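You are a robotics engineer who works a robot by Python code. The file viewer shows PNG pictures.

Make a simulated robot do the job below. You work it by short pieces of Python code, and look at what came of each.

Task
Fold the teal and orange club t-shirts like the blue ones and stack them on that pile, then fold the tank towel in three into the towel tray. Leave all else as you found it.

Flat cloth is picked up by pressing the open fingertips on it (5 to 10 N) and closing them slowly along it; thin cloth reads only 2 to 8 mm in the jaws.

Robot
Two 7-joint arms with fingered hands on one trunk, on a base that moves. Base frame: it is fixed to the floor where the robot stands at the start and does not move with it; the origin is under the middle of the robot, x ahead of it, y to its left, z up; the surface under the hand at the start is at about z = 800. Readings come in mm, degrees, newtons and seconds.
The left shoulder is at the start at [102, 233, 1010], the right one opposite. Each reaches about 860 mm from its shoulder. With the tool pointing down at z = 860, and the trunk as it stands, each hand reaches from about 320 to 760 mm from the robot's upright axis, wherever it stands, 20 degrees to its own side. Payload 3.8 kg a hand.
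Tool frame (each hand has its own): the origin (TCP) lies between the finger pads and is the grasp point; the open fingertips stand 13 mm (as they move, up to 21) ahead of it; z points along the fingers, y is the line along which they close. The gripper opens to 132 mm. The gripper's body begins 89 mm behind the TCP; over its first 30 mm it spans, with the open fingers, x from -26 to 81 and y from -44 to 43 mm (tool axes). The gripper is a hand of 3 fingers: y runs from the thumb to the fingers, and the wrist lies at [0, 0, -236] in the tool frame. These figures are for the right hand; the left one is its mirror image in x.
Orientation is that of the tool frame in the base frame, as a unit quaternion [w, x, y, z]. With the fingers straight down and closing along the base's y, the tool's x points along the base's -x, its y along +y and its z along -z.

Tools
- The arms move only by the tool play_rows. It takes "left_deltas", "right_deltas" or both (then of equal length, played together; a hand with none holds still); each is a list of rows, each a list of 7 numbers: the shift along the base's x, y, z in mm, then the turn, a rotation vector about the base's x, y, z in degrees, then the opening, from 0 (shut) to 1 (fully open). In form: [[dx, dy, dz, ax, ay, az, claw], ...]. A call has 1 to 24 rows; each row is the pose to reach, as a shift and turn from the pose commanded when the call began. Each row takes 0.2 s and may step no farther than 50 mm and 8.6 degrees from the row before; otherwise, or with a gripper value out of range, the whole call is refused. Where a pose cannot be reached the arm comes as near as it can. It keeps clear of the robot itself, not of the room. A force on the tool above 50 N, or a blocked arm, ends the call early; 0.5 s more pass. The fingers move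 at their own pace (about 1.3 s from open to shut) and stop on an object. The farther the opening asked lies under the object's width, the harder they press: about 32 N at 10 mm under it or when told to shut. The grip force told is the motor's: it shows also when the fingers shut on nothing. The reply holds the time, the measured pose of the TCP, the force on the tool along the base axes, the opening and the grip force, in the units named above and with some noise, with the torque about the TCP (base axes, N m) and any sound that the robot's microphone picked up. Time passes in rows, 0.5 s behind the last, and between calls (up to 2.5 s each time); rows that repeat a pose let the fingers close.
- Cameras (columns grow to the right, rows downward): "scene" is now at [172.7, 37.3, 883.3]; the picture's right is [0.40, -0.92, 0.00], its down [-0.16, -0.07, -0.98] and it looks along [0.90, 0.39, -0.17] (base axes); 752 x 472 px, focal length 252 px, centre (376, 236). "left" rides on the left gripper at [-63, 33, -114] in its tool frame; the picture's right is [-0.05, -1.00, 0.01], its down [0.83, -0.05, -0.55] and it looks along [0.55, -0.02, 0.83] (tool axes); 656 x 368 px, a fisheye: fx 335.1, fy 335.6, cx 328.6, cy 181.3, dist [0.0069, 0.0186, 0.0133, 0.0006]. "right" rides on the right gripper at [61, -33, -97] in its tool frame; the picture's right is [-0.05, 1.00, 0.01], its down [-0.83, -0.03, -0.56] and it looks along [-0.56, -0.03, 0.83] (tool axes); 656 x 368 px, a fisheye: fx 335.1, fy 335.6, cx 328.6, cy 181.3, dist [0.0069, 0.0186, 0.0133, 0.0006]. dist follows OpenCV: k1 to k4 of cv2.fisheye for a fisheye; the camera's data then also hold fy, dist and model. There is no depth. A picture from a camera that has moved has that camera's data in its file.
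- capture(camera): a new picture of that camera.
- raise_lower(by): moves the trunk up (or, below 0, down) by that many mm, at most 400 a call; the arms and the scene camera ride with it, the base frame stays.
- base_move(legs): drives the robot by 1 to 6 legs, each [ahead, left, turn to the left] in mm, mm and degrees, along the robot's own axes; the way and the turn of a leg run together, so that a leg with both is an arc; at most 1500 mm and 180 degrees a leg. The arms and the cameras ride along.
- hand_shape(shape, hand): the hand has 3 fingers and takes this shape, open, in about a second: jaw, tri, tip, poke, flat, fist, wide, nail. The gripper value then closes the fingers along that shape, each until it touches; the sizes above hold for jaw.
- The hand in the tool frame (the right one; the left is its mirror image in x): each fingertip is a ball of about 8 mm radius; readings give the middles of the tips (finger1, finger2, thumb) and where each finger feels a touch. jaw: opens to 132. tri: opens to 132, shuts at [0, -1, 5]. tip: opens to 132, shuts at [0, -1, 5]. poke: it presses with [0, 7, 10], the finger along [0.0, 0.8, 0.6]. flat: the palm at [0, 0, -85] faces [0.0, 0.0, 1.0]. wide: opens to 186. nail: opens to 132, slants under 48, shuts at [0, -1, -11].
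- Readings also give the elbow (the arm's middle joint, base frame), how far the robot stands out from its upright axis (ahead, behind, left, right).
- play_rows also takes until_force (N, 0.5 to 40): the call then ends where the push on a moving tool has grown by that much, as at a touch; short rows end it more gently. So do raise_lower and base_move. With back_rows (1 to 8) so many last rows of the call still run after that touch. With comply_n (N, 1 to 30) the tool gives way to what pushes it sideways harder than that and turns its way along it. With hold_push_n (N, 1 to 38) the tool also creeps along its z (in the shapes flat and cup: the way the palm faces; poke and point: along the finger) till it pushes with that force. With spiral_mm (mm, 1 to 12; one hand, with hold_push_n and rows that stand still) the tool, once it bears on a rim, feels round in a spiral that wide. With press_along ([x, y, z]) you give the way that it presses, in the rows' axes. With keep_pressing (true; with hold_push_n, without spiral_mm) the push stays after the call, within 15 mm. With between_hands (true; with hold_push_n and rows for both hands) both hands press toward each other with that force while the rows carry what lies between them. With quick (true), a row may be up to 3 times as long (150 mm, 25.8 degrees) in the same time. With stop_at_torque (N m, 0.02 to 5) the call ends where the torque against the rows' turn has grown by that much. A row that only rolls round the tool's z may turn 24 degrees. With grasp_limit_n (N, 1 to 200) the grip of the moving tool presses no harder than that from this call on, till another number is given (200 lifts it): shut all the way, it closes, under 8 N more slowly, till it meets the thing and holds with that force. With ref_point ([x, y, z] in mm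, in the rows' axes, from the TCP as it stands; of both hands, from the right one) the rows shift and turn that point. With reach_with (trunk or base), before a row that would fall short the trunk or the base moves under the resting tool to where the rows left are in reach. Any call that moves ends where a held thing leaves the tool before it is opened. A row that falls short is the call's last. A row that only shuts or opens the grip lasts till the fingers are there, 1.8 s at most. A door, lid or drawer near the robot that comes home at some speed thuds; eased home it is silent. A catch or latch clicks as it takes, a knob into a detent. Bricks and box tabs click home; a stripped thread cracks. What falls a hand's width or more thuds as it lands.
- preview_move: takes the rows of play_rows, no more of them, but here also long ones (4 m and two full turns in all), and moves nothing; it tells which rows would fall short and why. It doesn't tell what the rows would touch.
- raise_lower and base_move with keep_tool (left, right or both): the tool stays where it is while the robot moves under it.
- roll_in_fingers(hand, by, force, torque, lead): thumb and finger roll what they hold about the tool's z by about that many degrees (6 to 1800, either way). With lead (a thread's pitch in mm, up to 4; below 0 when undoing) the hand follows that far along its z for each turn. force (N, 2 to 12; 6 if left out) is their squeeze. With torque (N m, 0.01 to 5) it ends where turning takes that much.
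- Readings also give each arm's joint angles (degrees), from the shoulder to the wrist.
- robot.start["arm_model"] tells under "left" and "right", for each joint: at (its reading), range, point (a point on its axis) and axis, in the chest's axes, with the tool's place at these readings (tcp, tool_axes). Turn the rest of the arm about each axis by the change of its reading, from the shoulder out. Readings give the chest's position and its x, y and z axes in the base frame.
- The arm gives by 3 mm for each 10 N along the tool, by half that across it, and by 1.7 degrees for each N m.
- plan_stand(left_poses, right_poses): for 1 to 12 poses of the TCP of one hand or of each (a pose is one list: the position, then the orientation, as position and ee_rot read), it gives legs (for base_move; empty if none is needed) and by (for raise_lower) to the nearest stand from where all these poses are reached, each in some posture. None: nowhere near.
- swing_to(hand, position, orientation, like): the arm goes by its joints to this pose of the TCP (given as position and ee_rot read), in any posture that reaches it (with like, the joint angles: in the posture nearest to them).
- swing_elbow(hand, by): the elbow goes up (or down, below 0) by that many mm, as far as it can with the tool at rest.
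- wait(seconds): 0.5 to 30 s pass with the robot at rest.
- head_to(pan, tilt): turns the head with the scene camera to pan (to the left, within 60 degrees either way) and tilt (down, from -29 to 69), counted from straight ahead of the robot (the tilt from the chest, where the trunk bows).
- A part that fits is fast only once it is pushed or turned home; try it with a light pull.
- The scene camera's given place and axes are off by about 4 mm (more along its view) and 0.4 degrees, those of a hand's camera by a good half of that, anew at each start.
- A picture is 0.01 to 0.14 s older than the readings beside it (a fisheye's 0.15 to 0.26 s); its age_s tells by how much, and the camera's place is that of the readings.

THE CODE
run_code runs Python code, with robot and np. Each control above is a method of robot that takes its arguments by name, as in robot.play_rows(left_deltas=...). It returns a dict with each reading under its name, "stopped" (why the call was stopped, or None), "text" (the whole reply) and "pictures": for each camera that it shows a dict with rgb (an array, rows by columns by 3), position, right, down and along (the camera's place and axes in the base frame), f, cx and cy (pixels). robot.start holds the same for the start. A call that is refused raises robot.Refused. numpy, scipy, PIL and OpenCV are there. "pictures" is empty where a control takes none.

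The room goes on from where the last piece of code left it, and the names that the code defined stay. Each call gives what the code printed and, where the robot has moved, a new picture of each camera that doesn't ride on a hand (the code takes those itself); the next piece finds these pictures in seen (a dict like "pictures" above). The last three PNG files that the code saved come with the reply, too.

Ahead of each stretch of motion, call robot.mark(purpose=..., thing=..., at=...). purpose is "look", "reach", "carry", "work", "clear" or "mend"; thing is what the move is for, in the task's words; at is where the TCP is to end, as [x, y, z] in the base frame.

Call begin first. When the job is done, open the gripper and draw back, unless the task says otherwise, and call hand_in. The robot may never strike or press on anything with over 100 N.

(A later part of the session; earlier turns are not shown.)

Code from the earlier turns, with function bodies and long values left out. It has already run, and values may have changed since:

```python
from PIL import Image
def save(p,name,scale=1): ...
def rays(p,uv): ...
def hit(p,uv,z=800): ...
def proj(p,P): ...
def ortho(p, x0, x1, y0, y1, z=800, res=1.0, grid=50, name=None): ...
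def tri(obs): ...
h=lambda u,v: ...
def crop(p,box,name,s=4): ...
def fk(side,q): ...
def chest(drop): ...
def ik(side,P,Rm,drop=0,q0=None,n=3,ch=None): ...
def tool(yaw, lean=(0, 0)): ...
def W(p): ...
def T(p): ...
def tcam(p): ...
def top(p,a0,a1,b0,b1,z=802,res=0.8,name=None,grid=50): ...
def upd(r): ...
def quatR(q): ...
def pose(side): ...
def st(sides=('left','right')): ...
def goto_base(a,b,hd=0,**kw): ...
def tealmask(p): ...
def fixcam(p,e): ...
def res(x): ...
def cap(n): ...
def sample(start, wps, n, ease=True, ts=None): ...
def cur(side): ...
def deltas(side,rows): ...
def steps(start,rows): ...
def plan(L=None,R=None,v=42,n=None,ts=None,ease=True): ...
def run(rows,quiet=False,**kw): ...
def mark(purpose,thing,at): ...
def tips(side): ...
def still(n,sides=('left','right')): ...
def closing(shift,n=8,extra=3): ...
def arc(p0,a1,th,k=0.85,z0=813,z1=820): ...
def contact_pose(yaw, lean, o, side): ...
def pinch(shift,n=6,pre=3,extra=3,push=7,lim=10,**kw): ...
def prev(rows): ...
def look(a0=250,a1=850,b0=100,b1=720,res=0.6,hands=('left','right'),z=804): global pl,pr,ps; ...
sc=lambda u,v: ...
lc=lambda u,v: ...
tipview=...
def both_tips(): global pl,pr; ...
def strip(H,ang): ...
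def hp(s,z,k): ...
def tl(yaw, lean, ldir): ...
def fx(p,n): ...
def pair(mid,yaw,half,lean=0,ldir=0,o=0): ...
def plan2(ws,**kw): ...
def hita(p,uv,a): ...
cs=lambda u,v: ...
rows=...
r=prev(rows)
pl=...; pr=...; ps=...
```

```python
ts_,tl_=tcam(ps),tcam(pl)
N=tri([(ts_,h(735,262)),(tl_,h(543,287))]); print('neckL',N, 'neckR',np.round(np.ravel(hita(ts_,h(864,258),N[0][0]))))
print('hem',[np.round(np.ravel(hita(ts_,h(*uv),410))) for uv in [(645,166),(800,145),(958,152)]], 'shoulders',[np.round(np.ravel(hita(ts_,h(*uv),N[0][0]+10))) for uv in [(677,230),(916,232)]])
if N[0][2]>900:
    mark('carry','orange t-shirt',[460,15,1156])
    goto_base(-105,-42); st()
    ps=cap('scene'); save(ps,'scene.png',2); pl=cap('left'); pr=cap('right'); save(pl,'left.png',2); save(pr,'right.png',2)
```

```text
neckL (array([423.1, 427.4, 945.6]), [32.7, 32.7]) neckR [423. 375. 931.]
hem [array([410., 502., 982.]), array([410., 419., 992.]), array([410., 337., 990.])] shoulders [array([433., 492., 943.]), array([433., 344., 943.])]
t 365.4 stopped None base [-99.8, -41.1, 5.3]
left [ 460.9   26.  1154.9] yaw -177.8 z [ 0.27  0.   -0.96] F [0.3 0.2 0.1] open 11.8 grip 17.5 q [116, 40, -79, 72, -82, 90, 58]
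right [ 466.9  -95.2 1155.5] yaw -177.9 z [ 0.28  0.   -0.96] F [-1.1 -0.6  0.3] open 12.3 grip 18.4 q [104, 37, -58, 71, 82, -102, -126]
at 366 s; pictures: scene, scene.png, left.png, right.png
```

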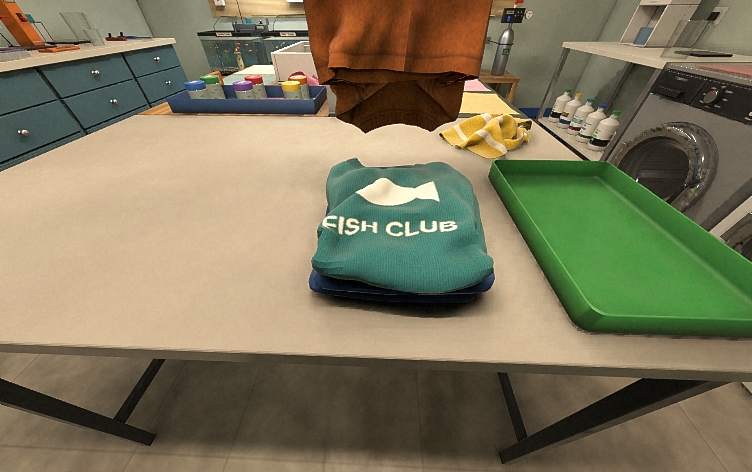

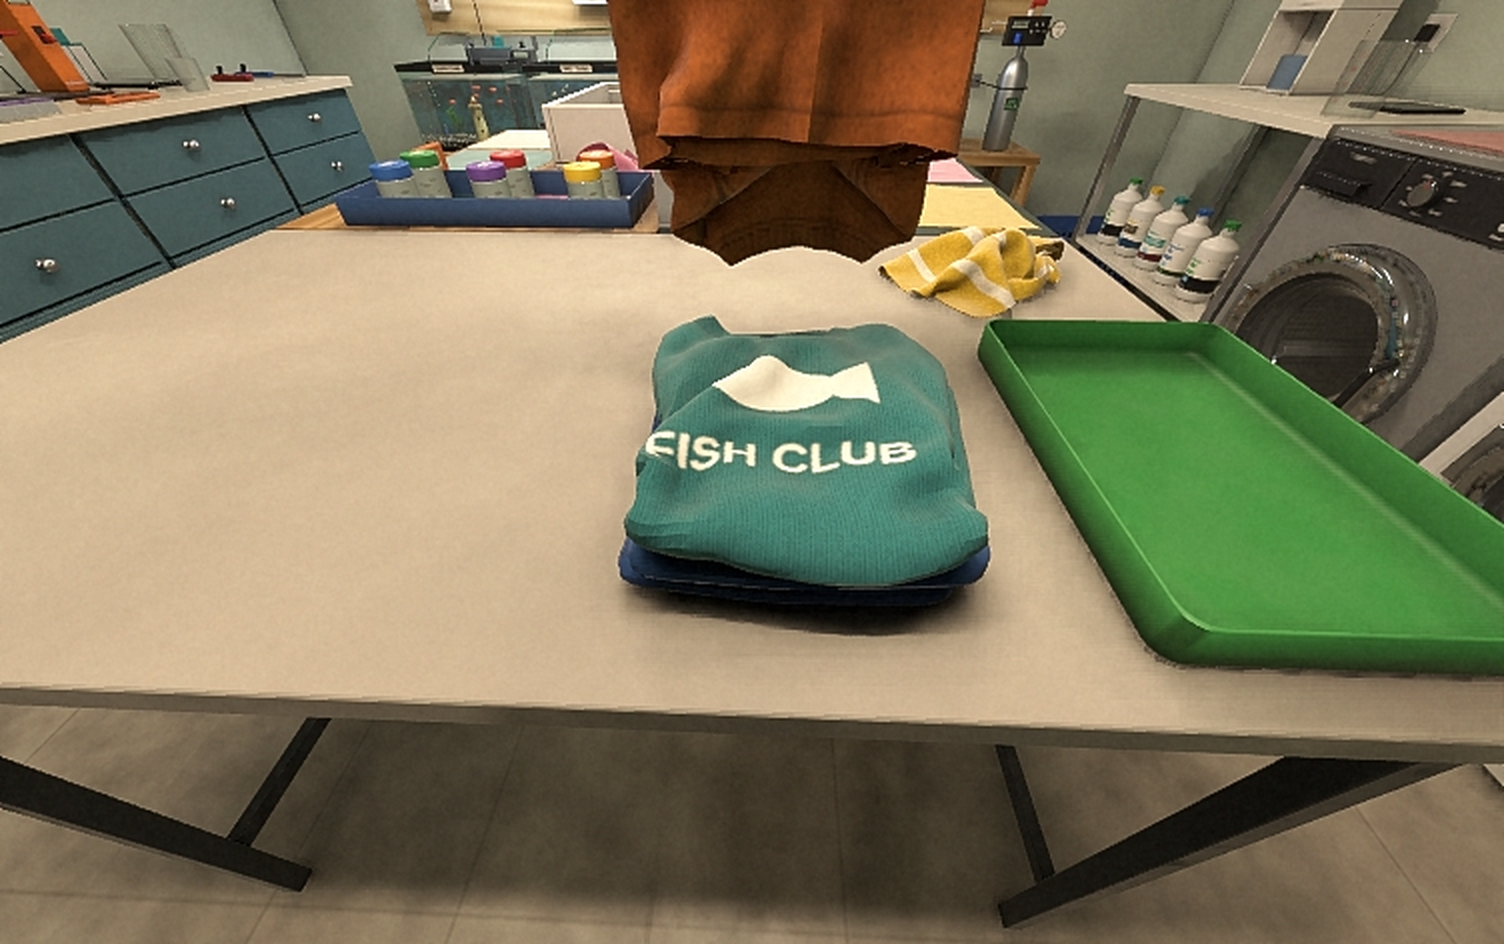

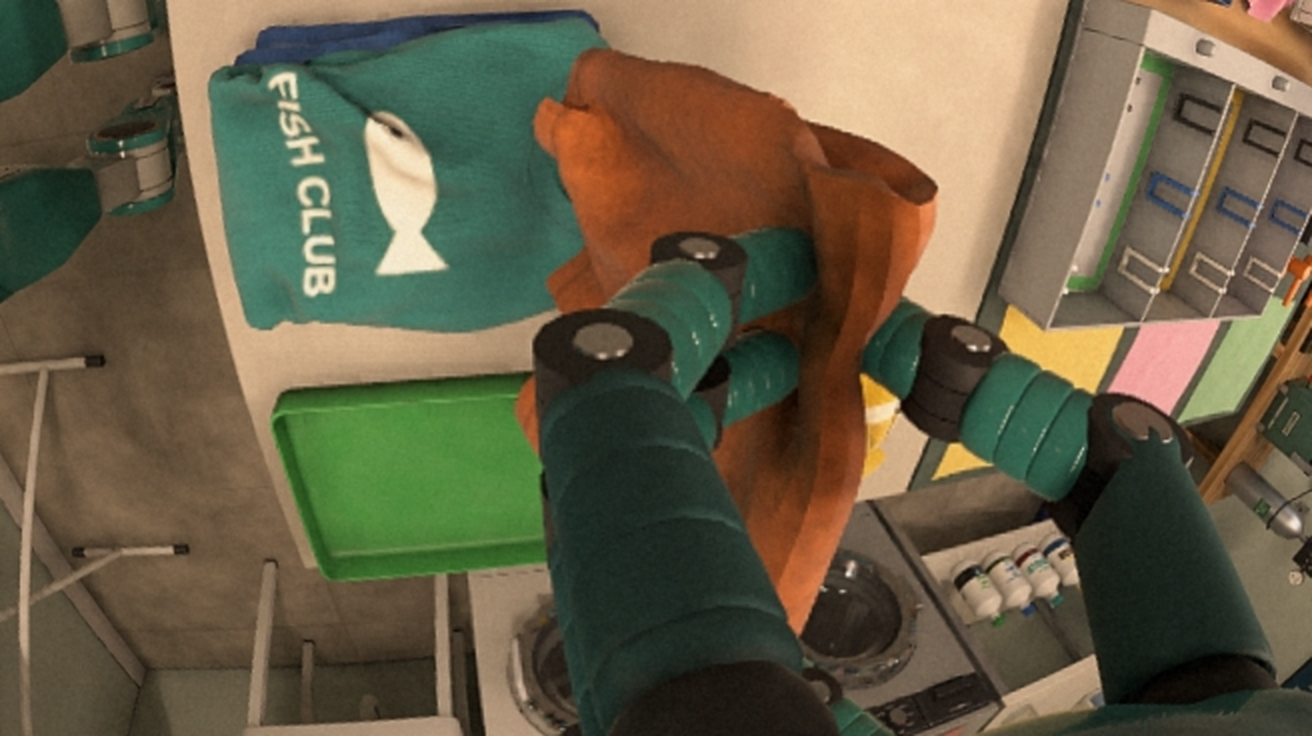

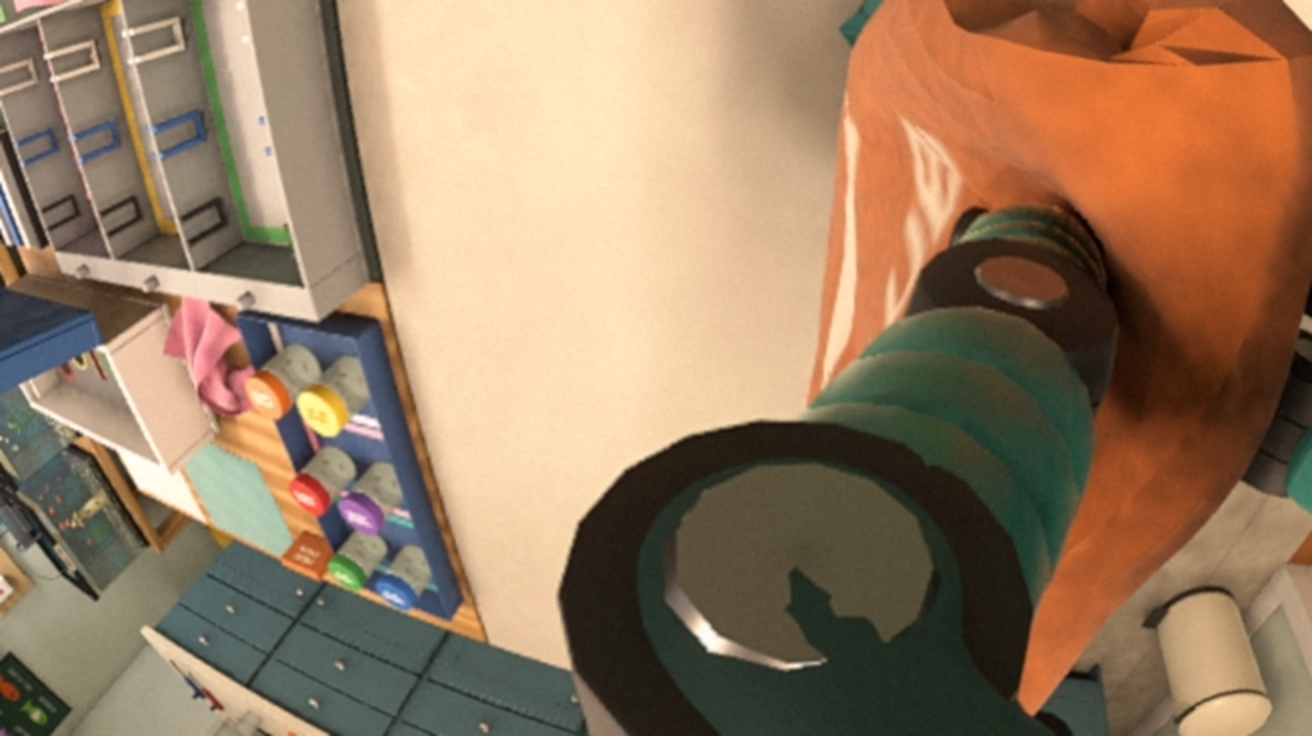

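```python
ts_,tl_=tcam(ps),tcam(pl)
print([tri([(ts_,h(645,166)),(tl_,h(*uv))]) for uv in [(537,115),(575,60),(600,50)]])
mark('carry','orange t-shirt',[335,16,990])
rows=plan2([pair([466,-37,1105],182,60,17,0),pair([405,-40,1050],182,60,18,0),pair([338,-44,992],182,60,18,0)],v=22)
r=prev(rows)
if 'every row is in reach' in r['text']:
    run(rows); ps=cap('scene'); save(ps,'scene.png',2); pl=cap('left'); pr=cap('right'); save(pl,'left.png',2); save(pr,'right.png',2)
```

```text
[(array([419.7,  35.1, 982.4]), [7.6, 7.6]), (array([437.6,  48.2, 976.3]), [1.4, 1.4]), (array([448.4,  51.6, 974.1]), [2.3, 2.3])]
preview 15 rows: every row is in reach
left joints allow a turn about the tool's z of: [260.0, -80.0]
right joints allow a turn about the tool's z of: [270.0, -80.0]
t 369.8 stopped None base [-99.8, -41.4, 5.3]
left [335.4  15.1 991.4] yaw -177.8 z [ 0.31 -0.   -0.95] F [0.2 0.3 0.7] open 11.8 grip 18.1 q [105, 46, -86, 114, -98, 77, 93]
right [ 339.7 -105.   992.1] yaw -178.3 z [ 0.31  0.   -0.95] F [-1.1 -0.6  0.6] open 12.3 grip 17.9 q [84, 45, -62, 116, 72, -96, -97]
at 370 s; pictures: scene, scene.png, left.png, right.png
```

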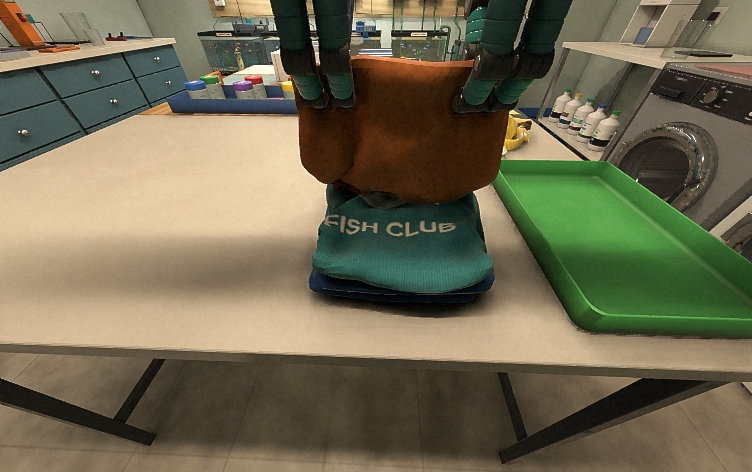

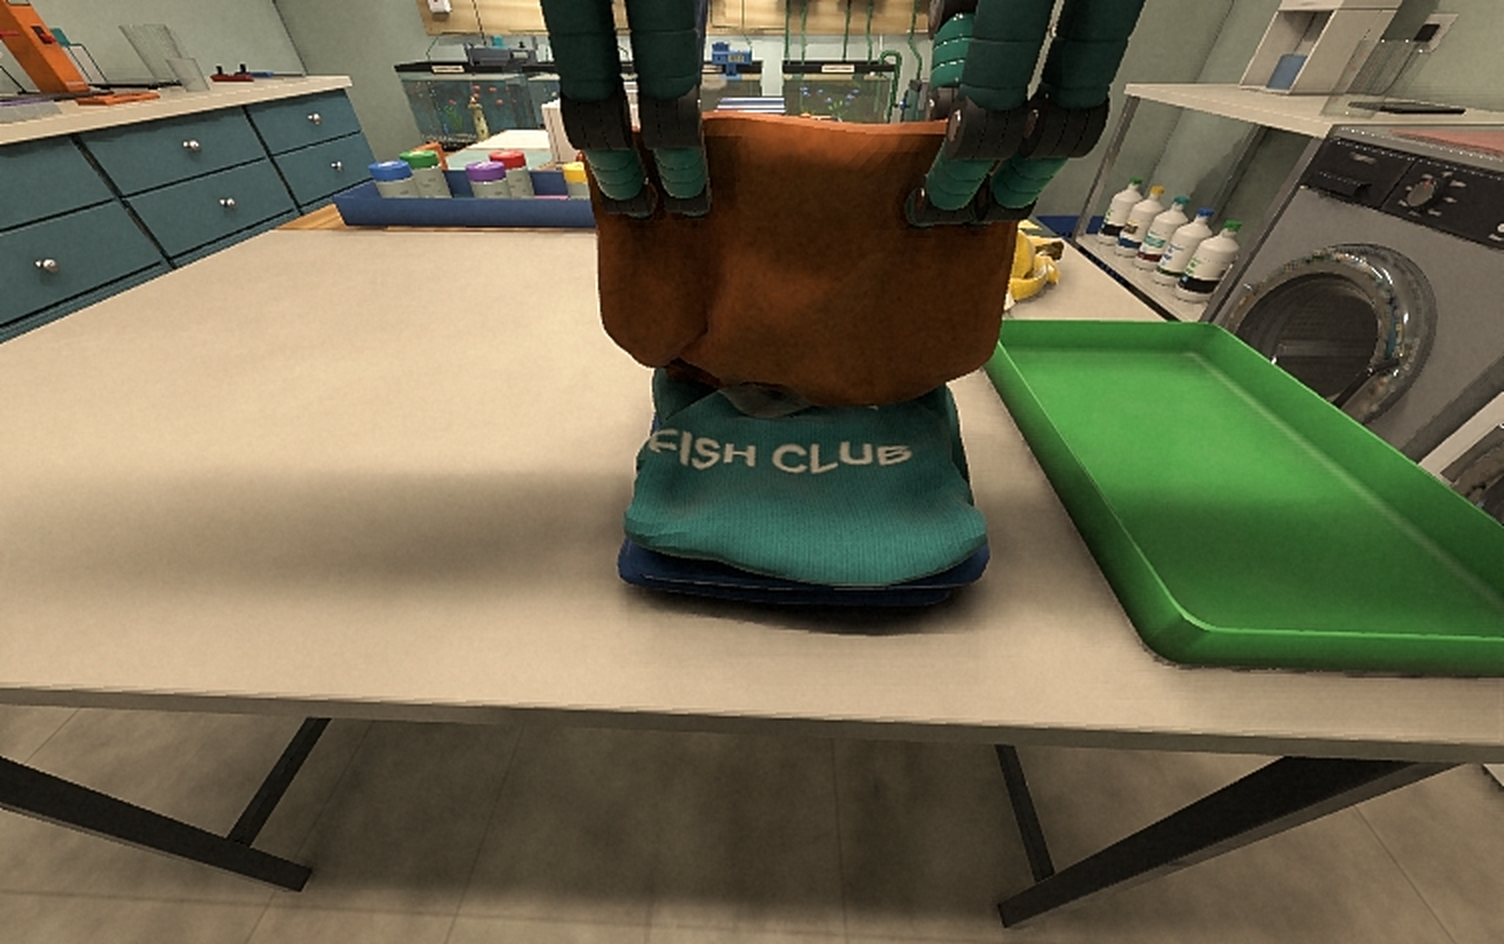

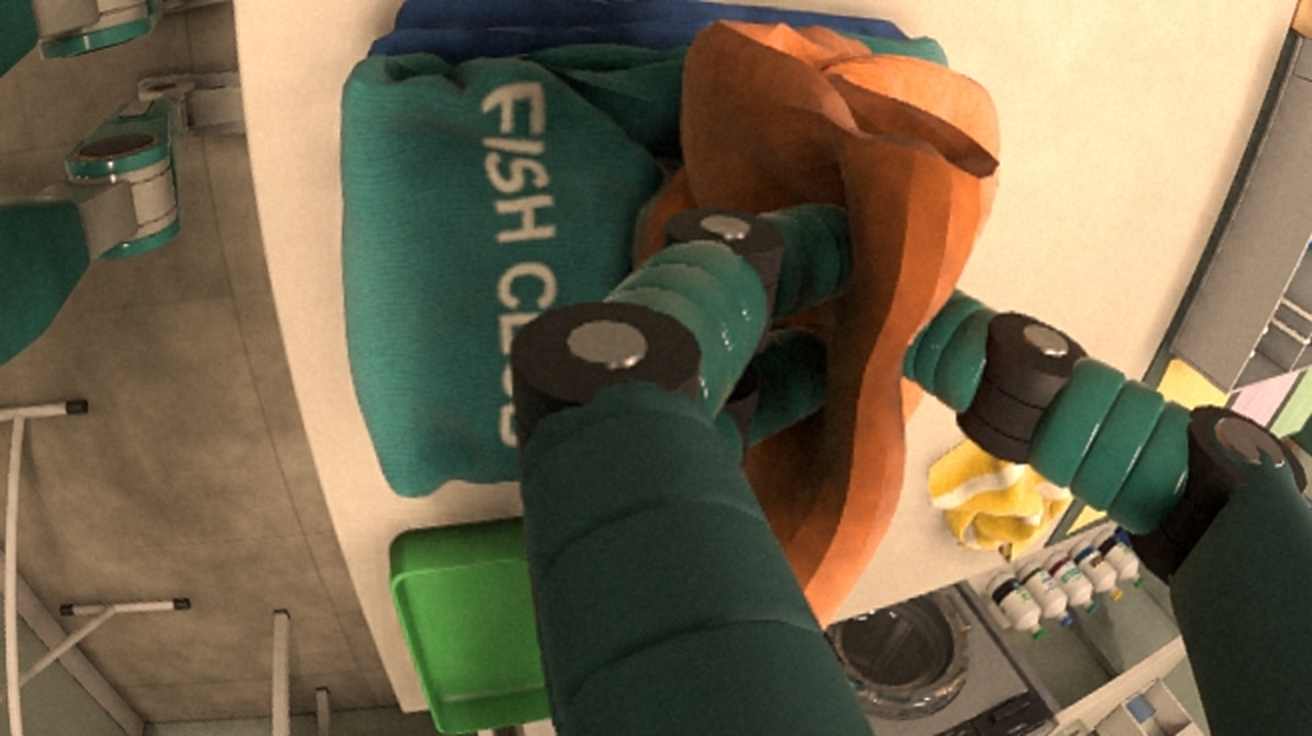

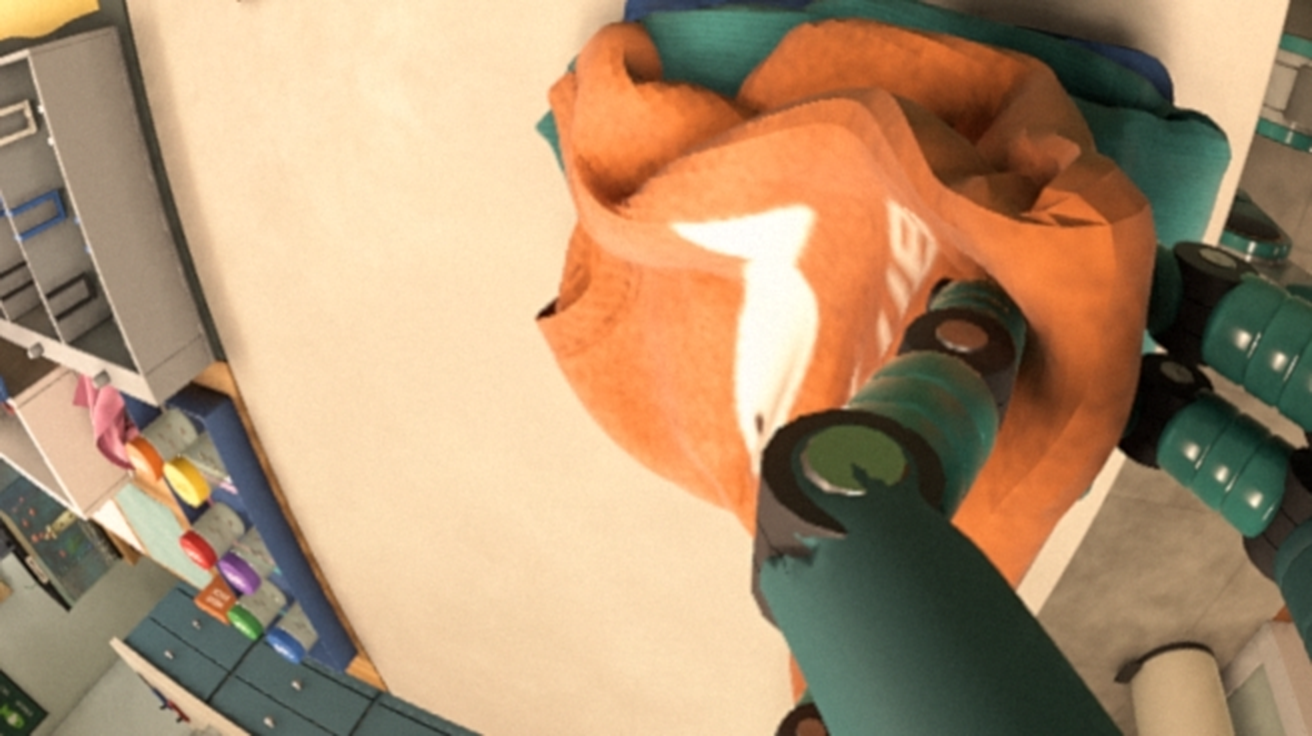

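```python
mark('carry','orange t-shirt',[280,13,903])
rows=plan2([pair([298,-46,945],182,60,18,0),pair([280,-47,903],182,60,17,0)],v=20)
r=prev(rows)
if 'every row is in reach' in r['text']:
    run(rows); ps=cap('scene'); save(ps,'scene.png',2); pl=cap('left'); pr=cap('right'); save(pr,'right.png',2)
    Image.fromarray(np.hstack([top(pl,200,600,-200,120,z=875,res=0.5),top(pr,200,600,-200,120,z=875,res=0.5)])).save('a.png')
```

```text
preview 7 rows: every row is in reach
left joints allow a turn about the tool's z of: [310.0, -90.0]
right joints allow a turn about the tool's z of: [270.0, -90.0]
t 371.6 stopped None base [-99.8, -41.4, 5.3]
left [278.3  13.  903.5] yaw -178.0 z [ 0.3   0.01 -0.95] F [0.  0.2 0.9] open 11.8 grip 17.7 q [97, 42, -93, 123, -112, 75, 108]
right [ 282.4 -106.3  902.9] yaw -177.7 z [ 0.29  0.   -0.96] F [-0.9 -0.7  0.9] open 12.3 grip 18.2 q [75, 44, -70, 125, 60, -93, -88]
at 373 s; pictures: scene, scene.png, right.png, a.png
```

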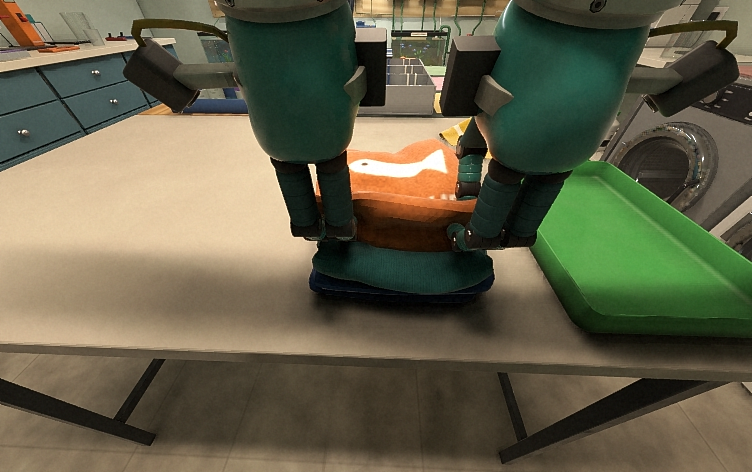

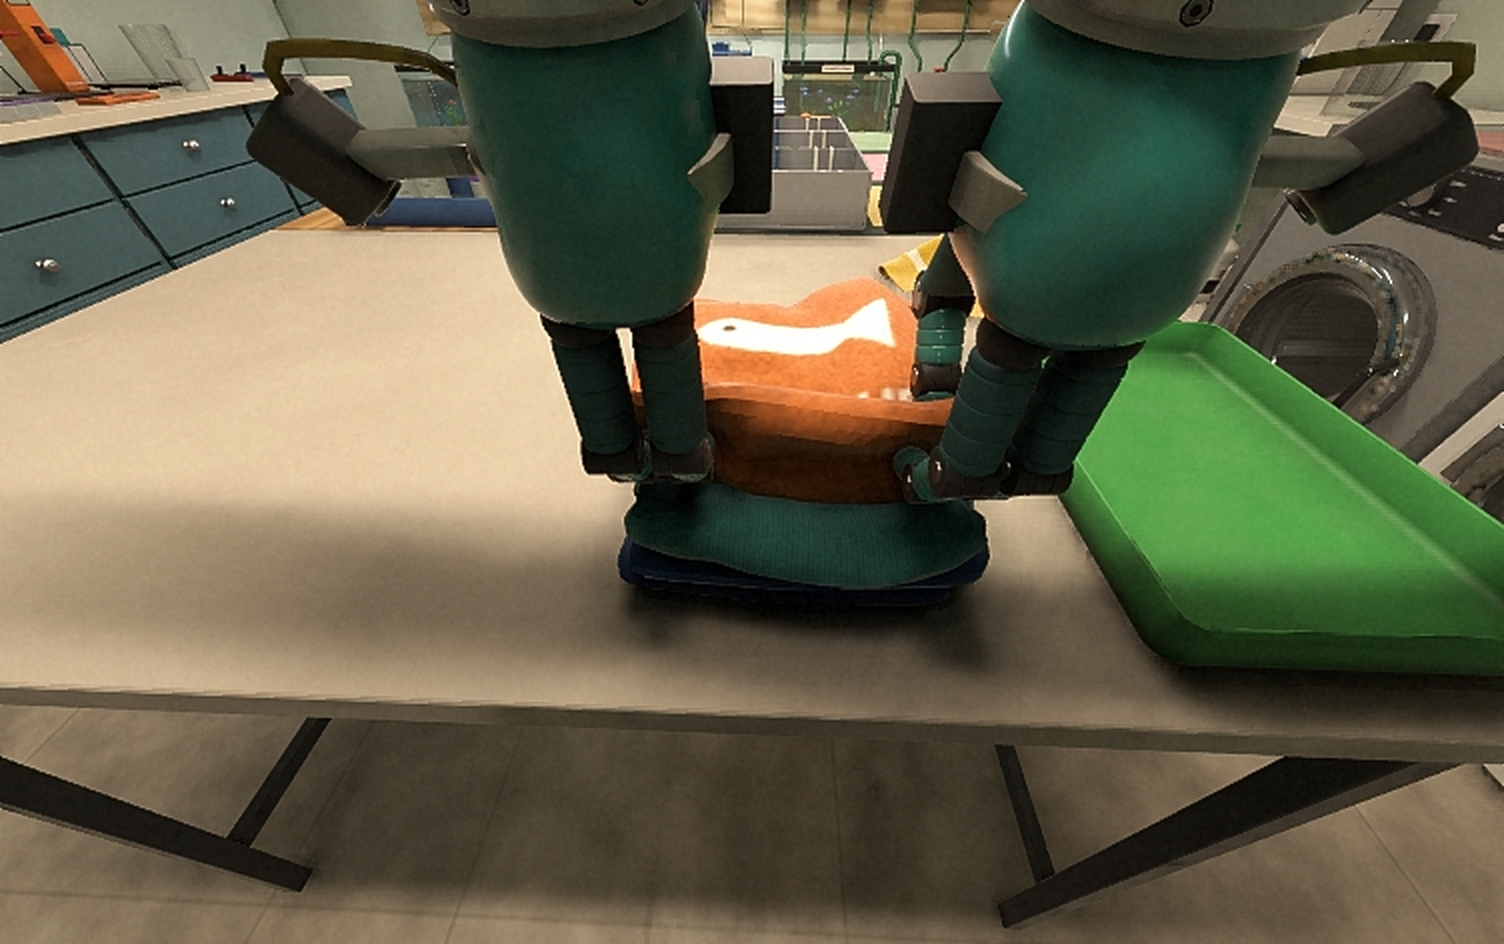

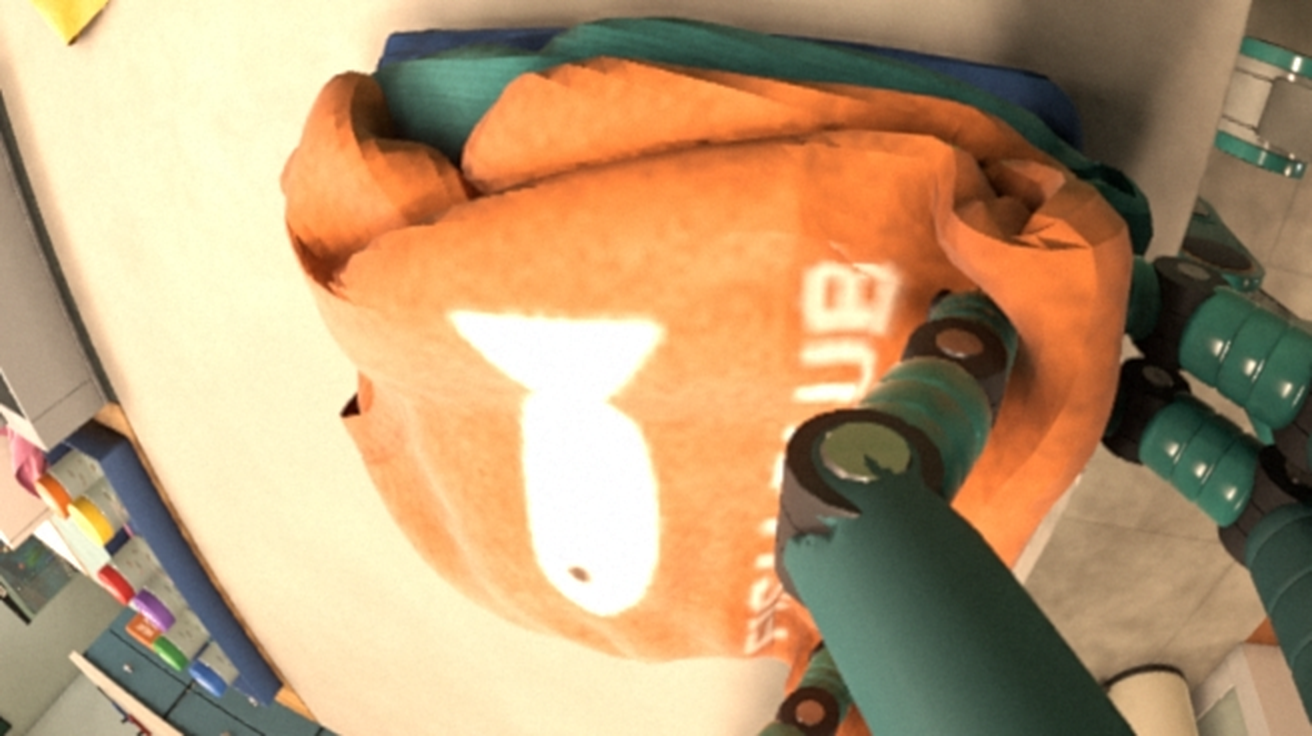

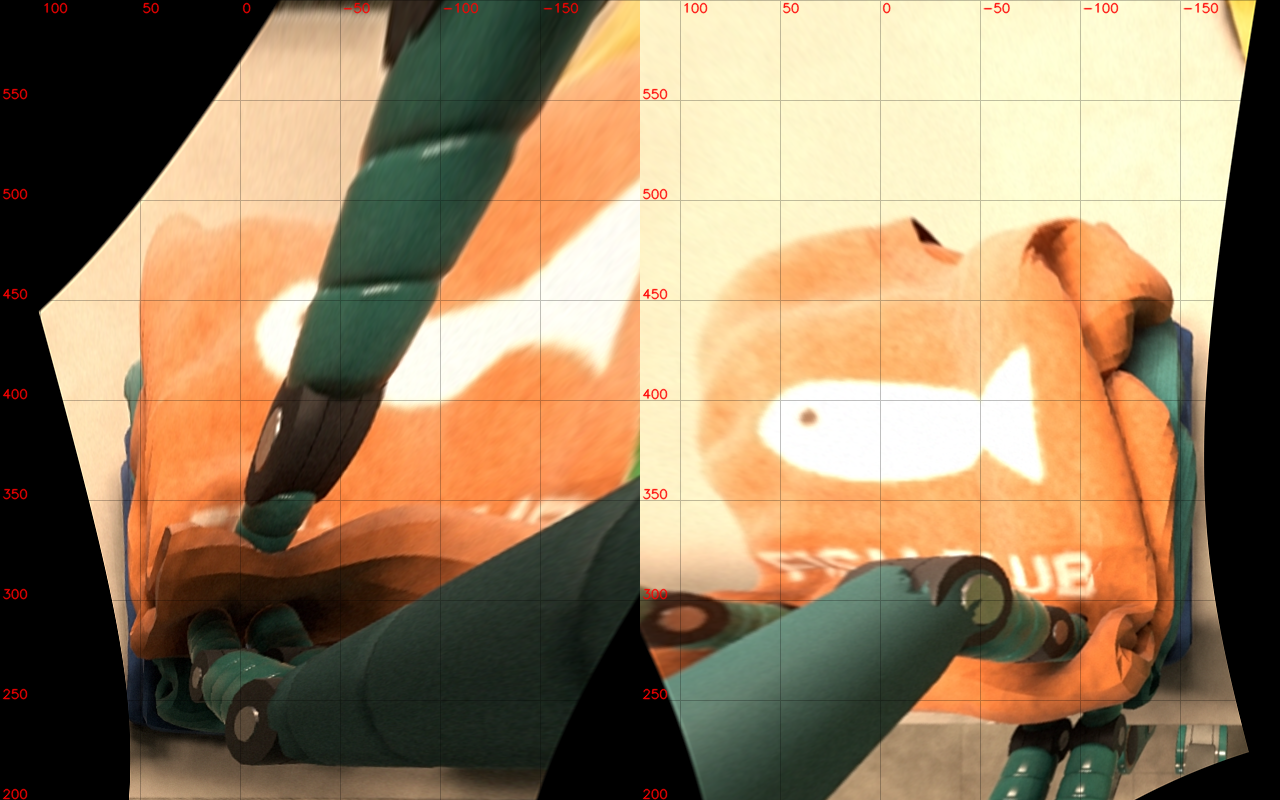

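```python
mark('clear','orange t-shirt',[250,20,985])
rows=plan2([pair([264,-48,898],182,60,13,0,32),pair([246,-48,898],182,60,9,0,44),pair([234,-48,910],182,61,5,0,46),pair([255,-48,990],182,75,5,0,46)],n=12,ts=[0.3,0.55,0.72,1],ease=False)
r=prev(rows)
if 'every row is in reach' in r['text']:
    run(rows); ps=cap('scene'); save(ps,'scene.png',2); pl=cap('left'); pr=cap('right'); save(pr,'right.png',2)
    Image.fromarray(np.hstack([top(pl,200,600,-200,120,z=890,res=0.5),top(pr,200,600,-200,120,z=890,res=0.5)])).save('a.png')
```

```text
preview 12 rows: every row is in reach
left joints allow a turn about the tool's z of: [260.0, -80.0]
right joints allow a turn about the tool's z of: [260.0, -80.0]
t 375.7 stopped None base [-99.8, -41.4, 5.3]
left [252.4  27.2 990. ] yaw -177.8 z [ 0.08 -0.01 -1.  ] F [0.3 0.5 0.7] open 44.5 grip 0.0 q [104, 50, -82, 121, -85, 79, 95]
right [ 257.2 -124.   989.4] yaw -177.8 z [ 0.08 -0.   -1.  ] F [-0.5 -0.6  0.8] open 44.8 grip 0.0 q [82, 48, -58, 123, 86, -100, -92]
at 376 s; pictures: scene, scene.png, right.png, a.png
```

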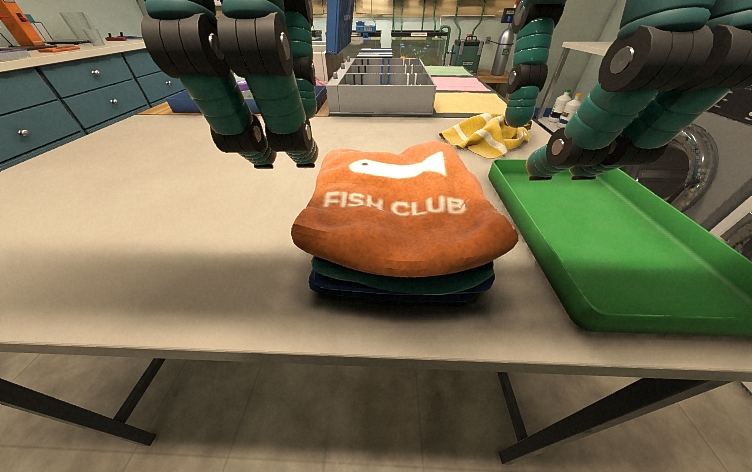

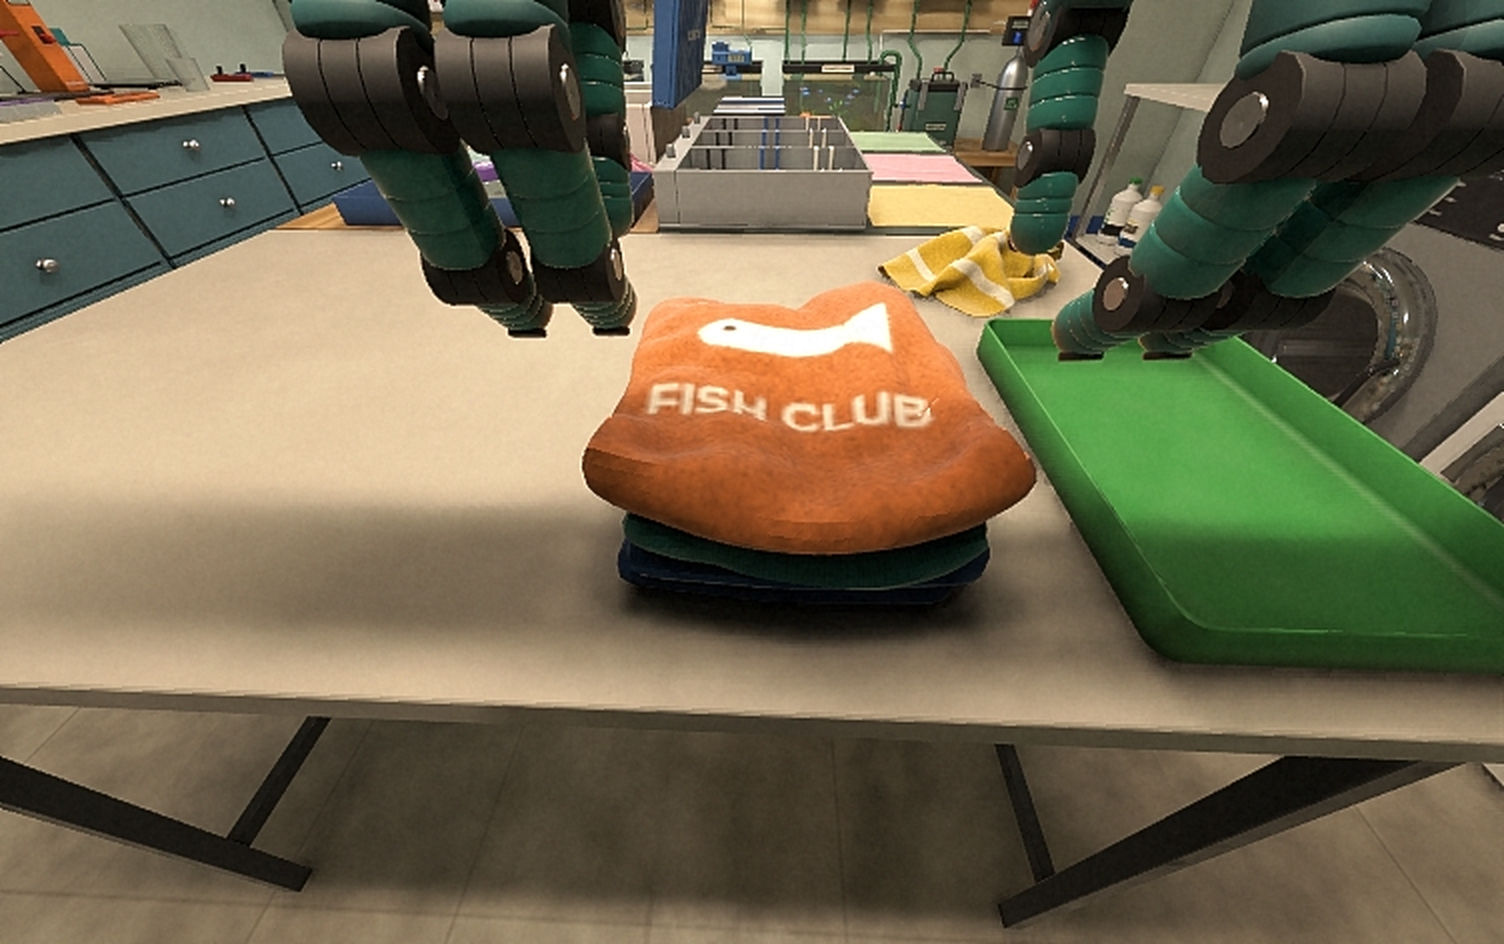

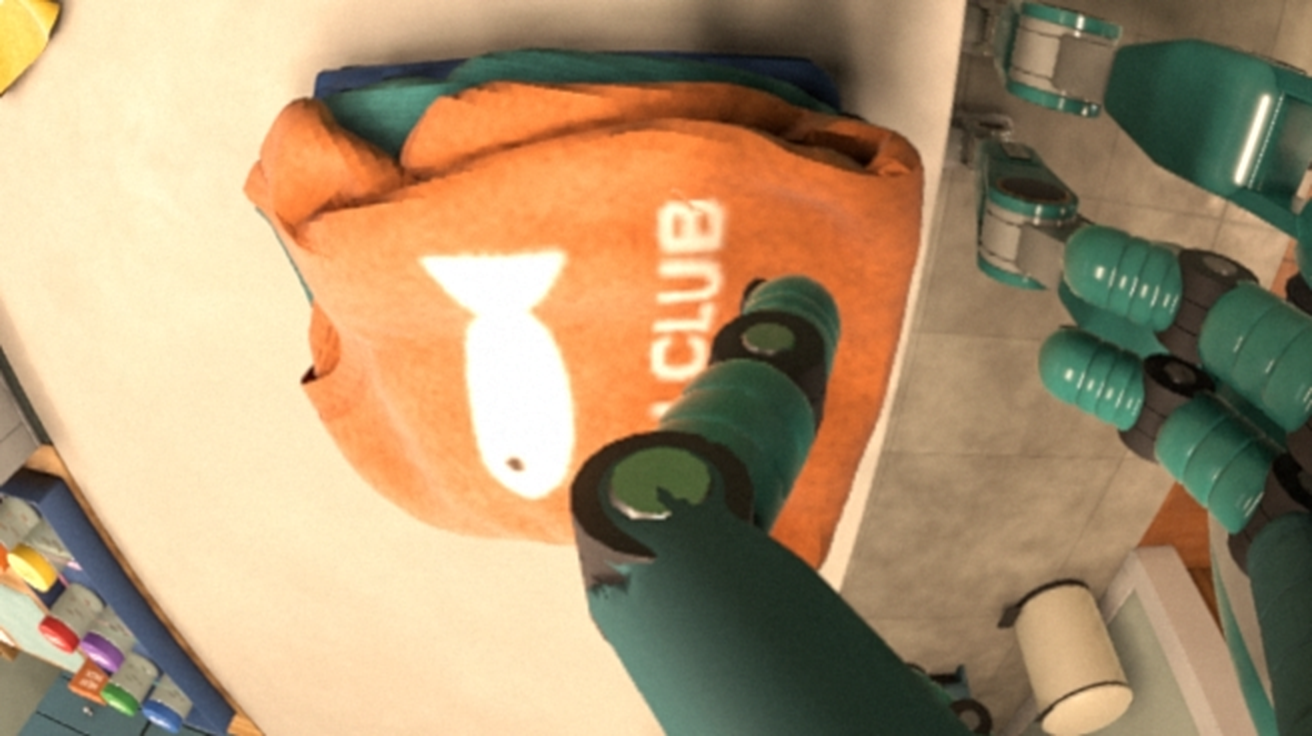

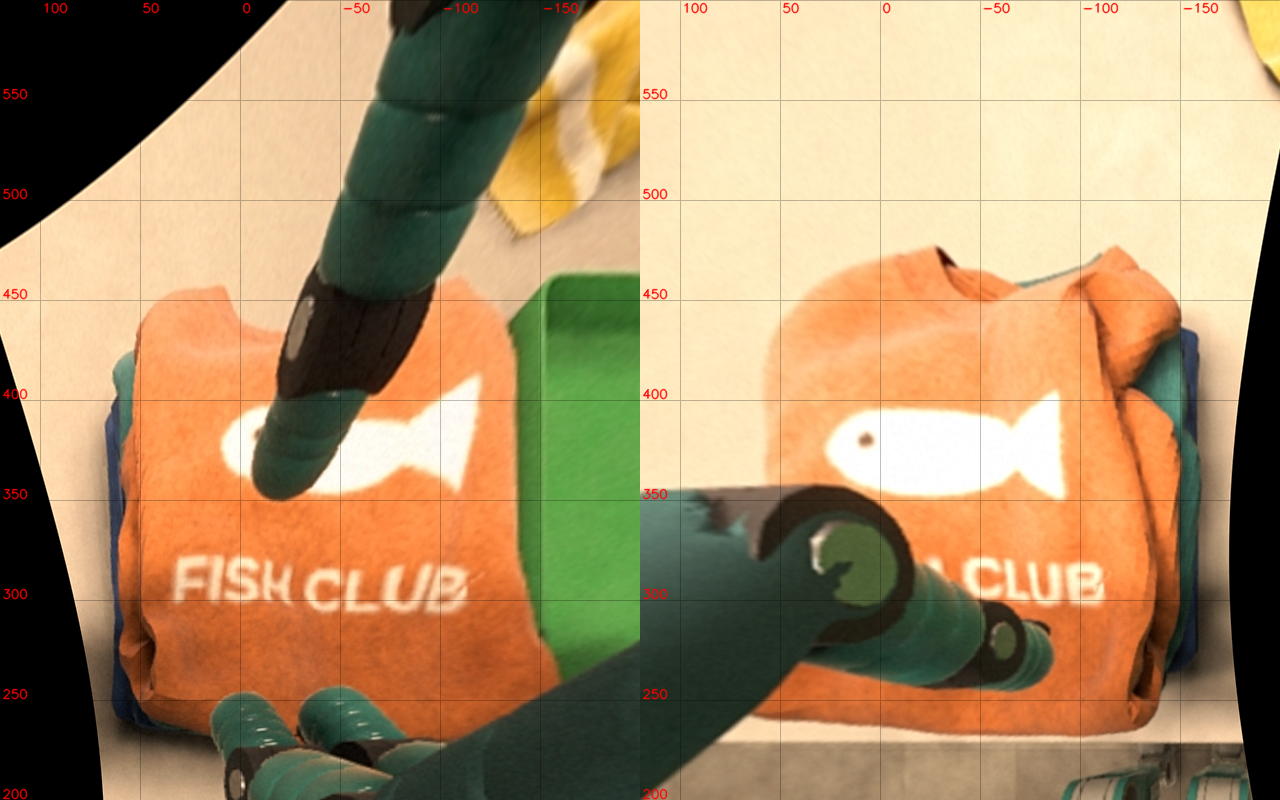

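```python
ts_,tr_,tl_=tcam(ps),tcam(pr),tcam(pl)
print('tail',tri([(ts_,h(885,303)),(tr_,h(421,259))]),'tail2',tri([(ts_,h(893,349)),(tr_,h(566,253))]),'eye',tri([(ts_,h(731,328)),(tr_,h(515,463))]))
print('B',tri([(ts_,h(925,400)),(tr_,h(665,207))]))
crop(ps,(425,100,545,170),'a.png',10); save(pl,'left.png',2)
```

```text
tail (array([392.2, -99.1, 914. ]), [0.6, 0.6]) tail2 (array([346.4, -98.1, 907.7]), [1.5, 1.5]) eye (array([374.2,  -7.4, 905.2]), [0.4, 0.4])
B (array([ 316.2, -110.8,  896.3]), [0.4, 0.4])
at 376 s; pictures: a.png, left.png
```

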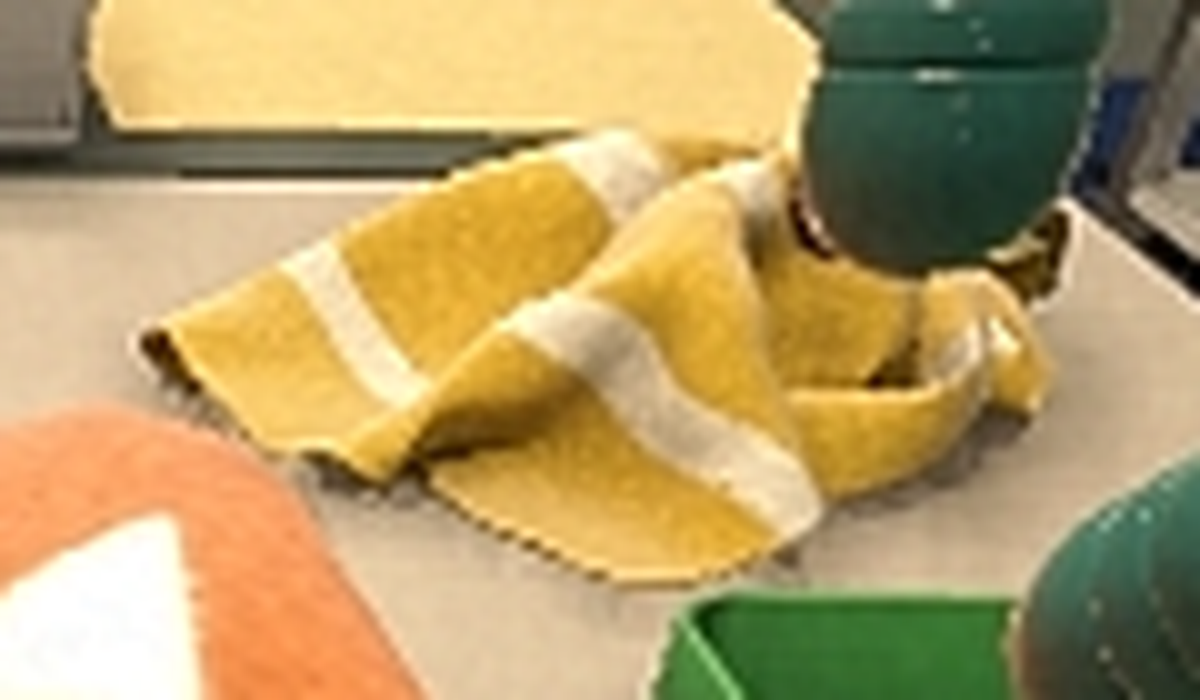

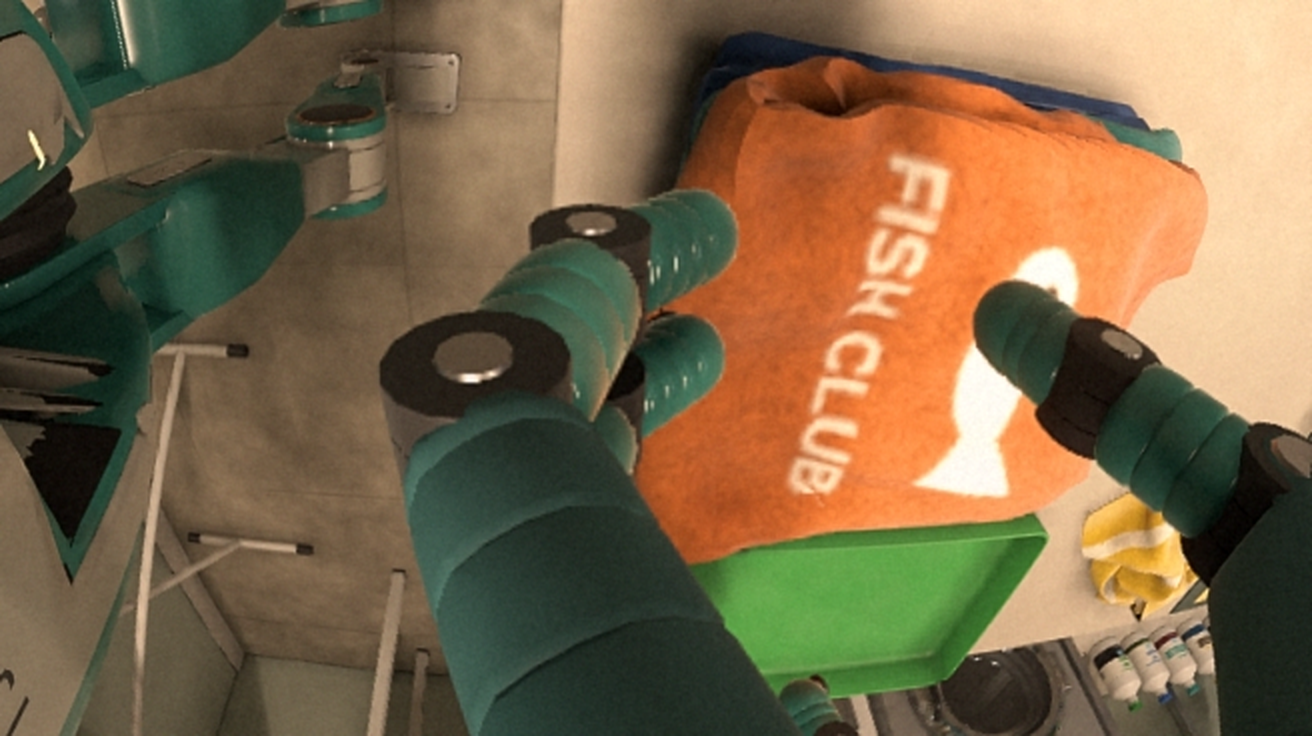

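```python
mark('reach','tank towel',[330,-330,1010])
rows=plan(L=[(np.array([400,40,1020]),tl(182,5,0),46)],R=[(np.array([400,-200,1020]),tl(182,5,0),46)])
r=prev(rows); run(rows,quiet=True)
mark('look','tank towel',pose('right')[0])
upd(robot.head_to(pan=-58,tilt=38))
ps=cap('scene'); save(ps,'scene.png',2); pl=cap('left'); pr=cap('right'); save(pl,'left.png',2)
top(ps,-900,1500,-2000,100,z=0,res=2.5,grid=200,name='a.png');
```

```text
preview 5 rows: every row is in reach
left joints allow a turn about the tool's z of: [230.0, -110.0]
right joints allow a turn about the tool's z of: [290.0, -40.0]
at 379 s; pictures: scene, scene.png, left.png, a.png
```

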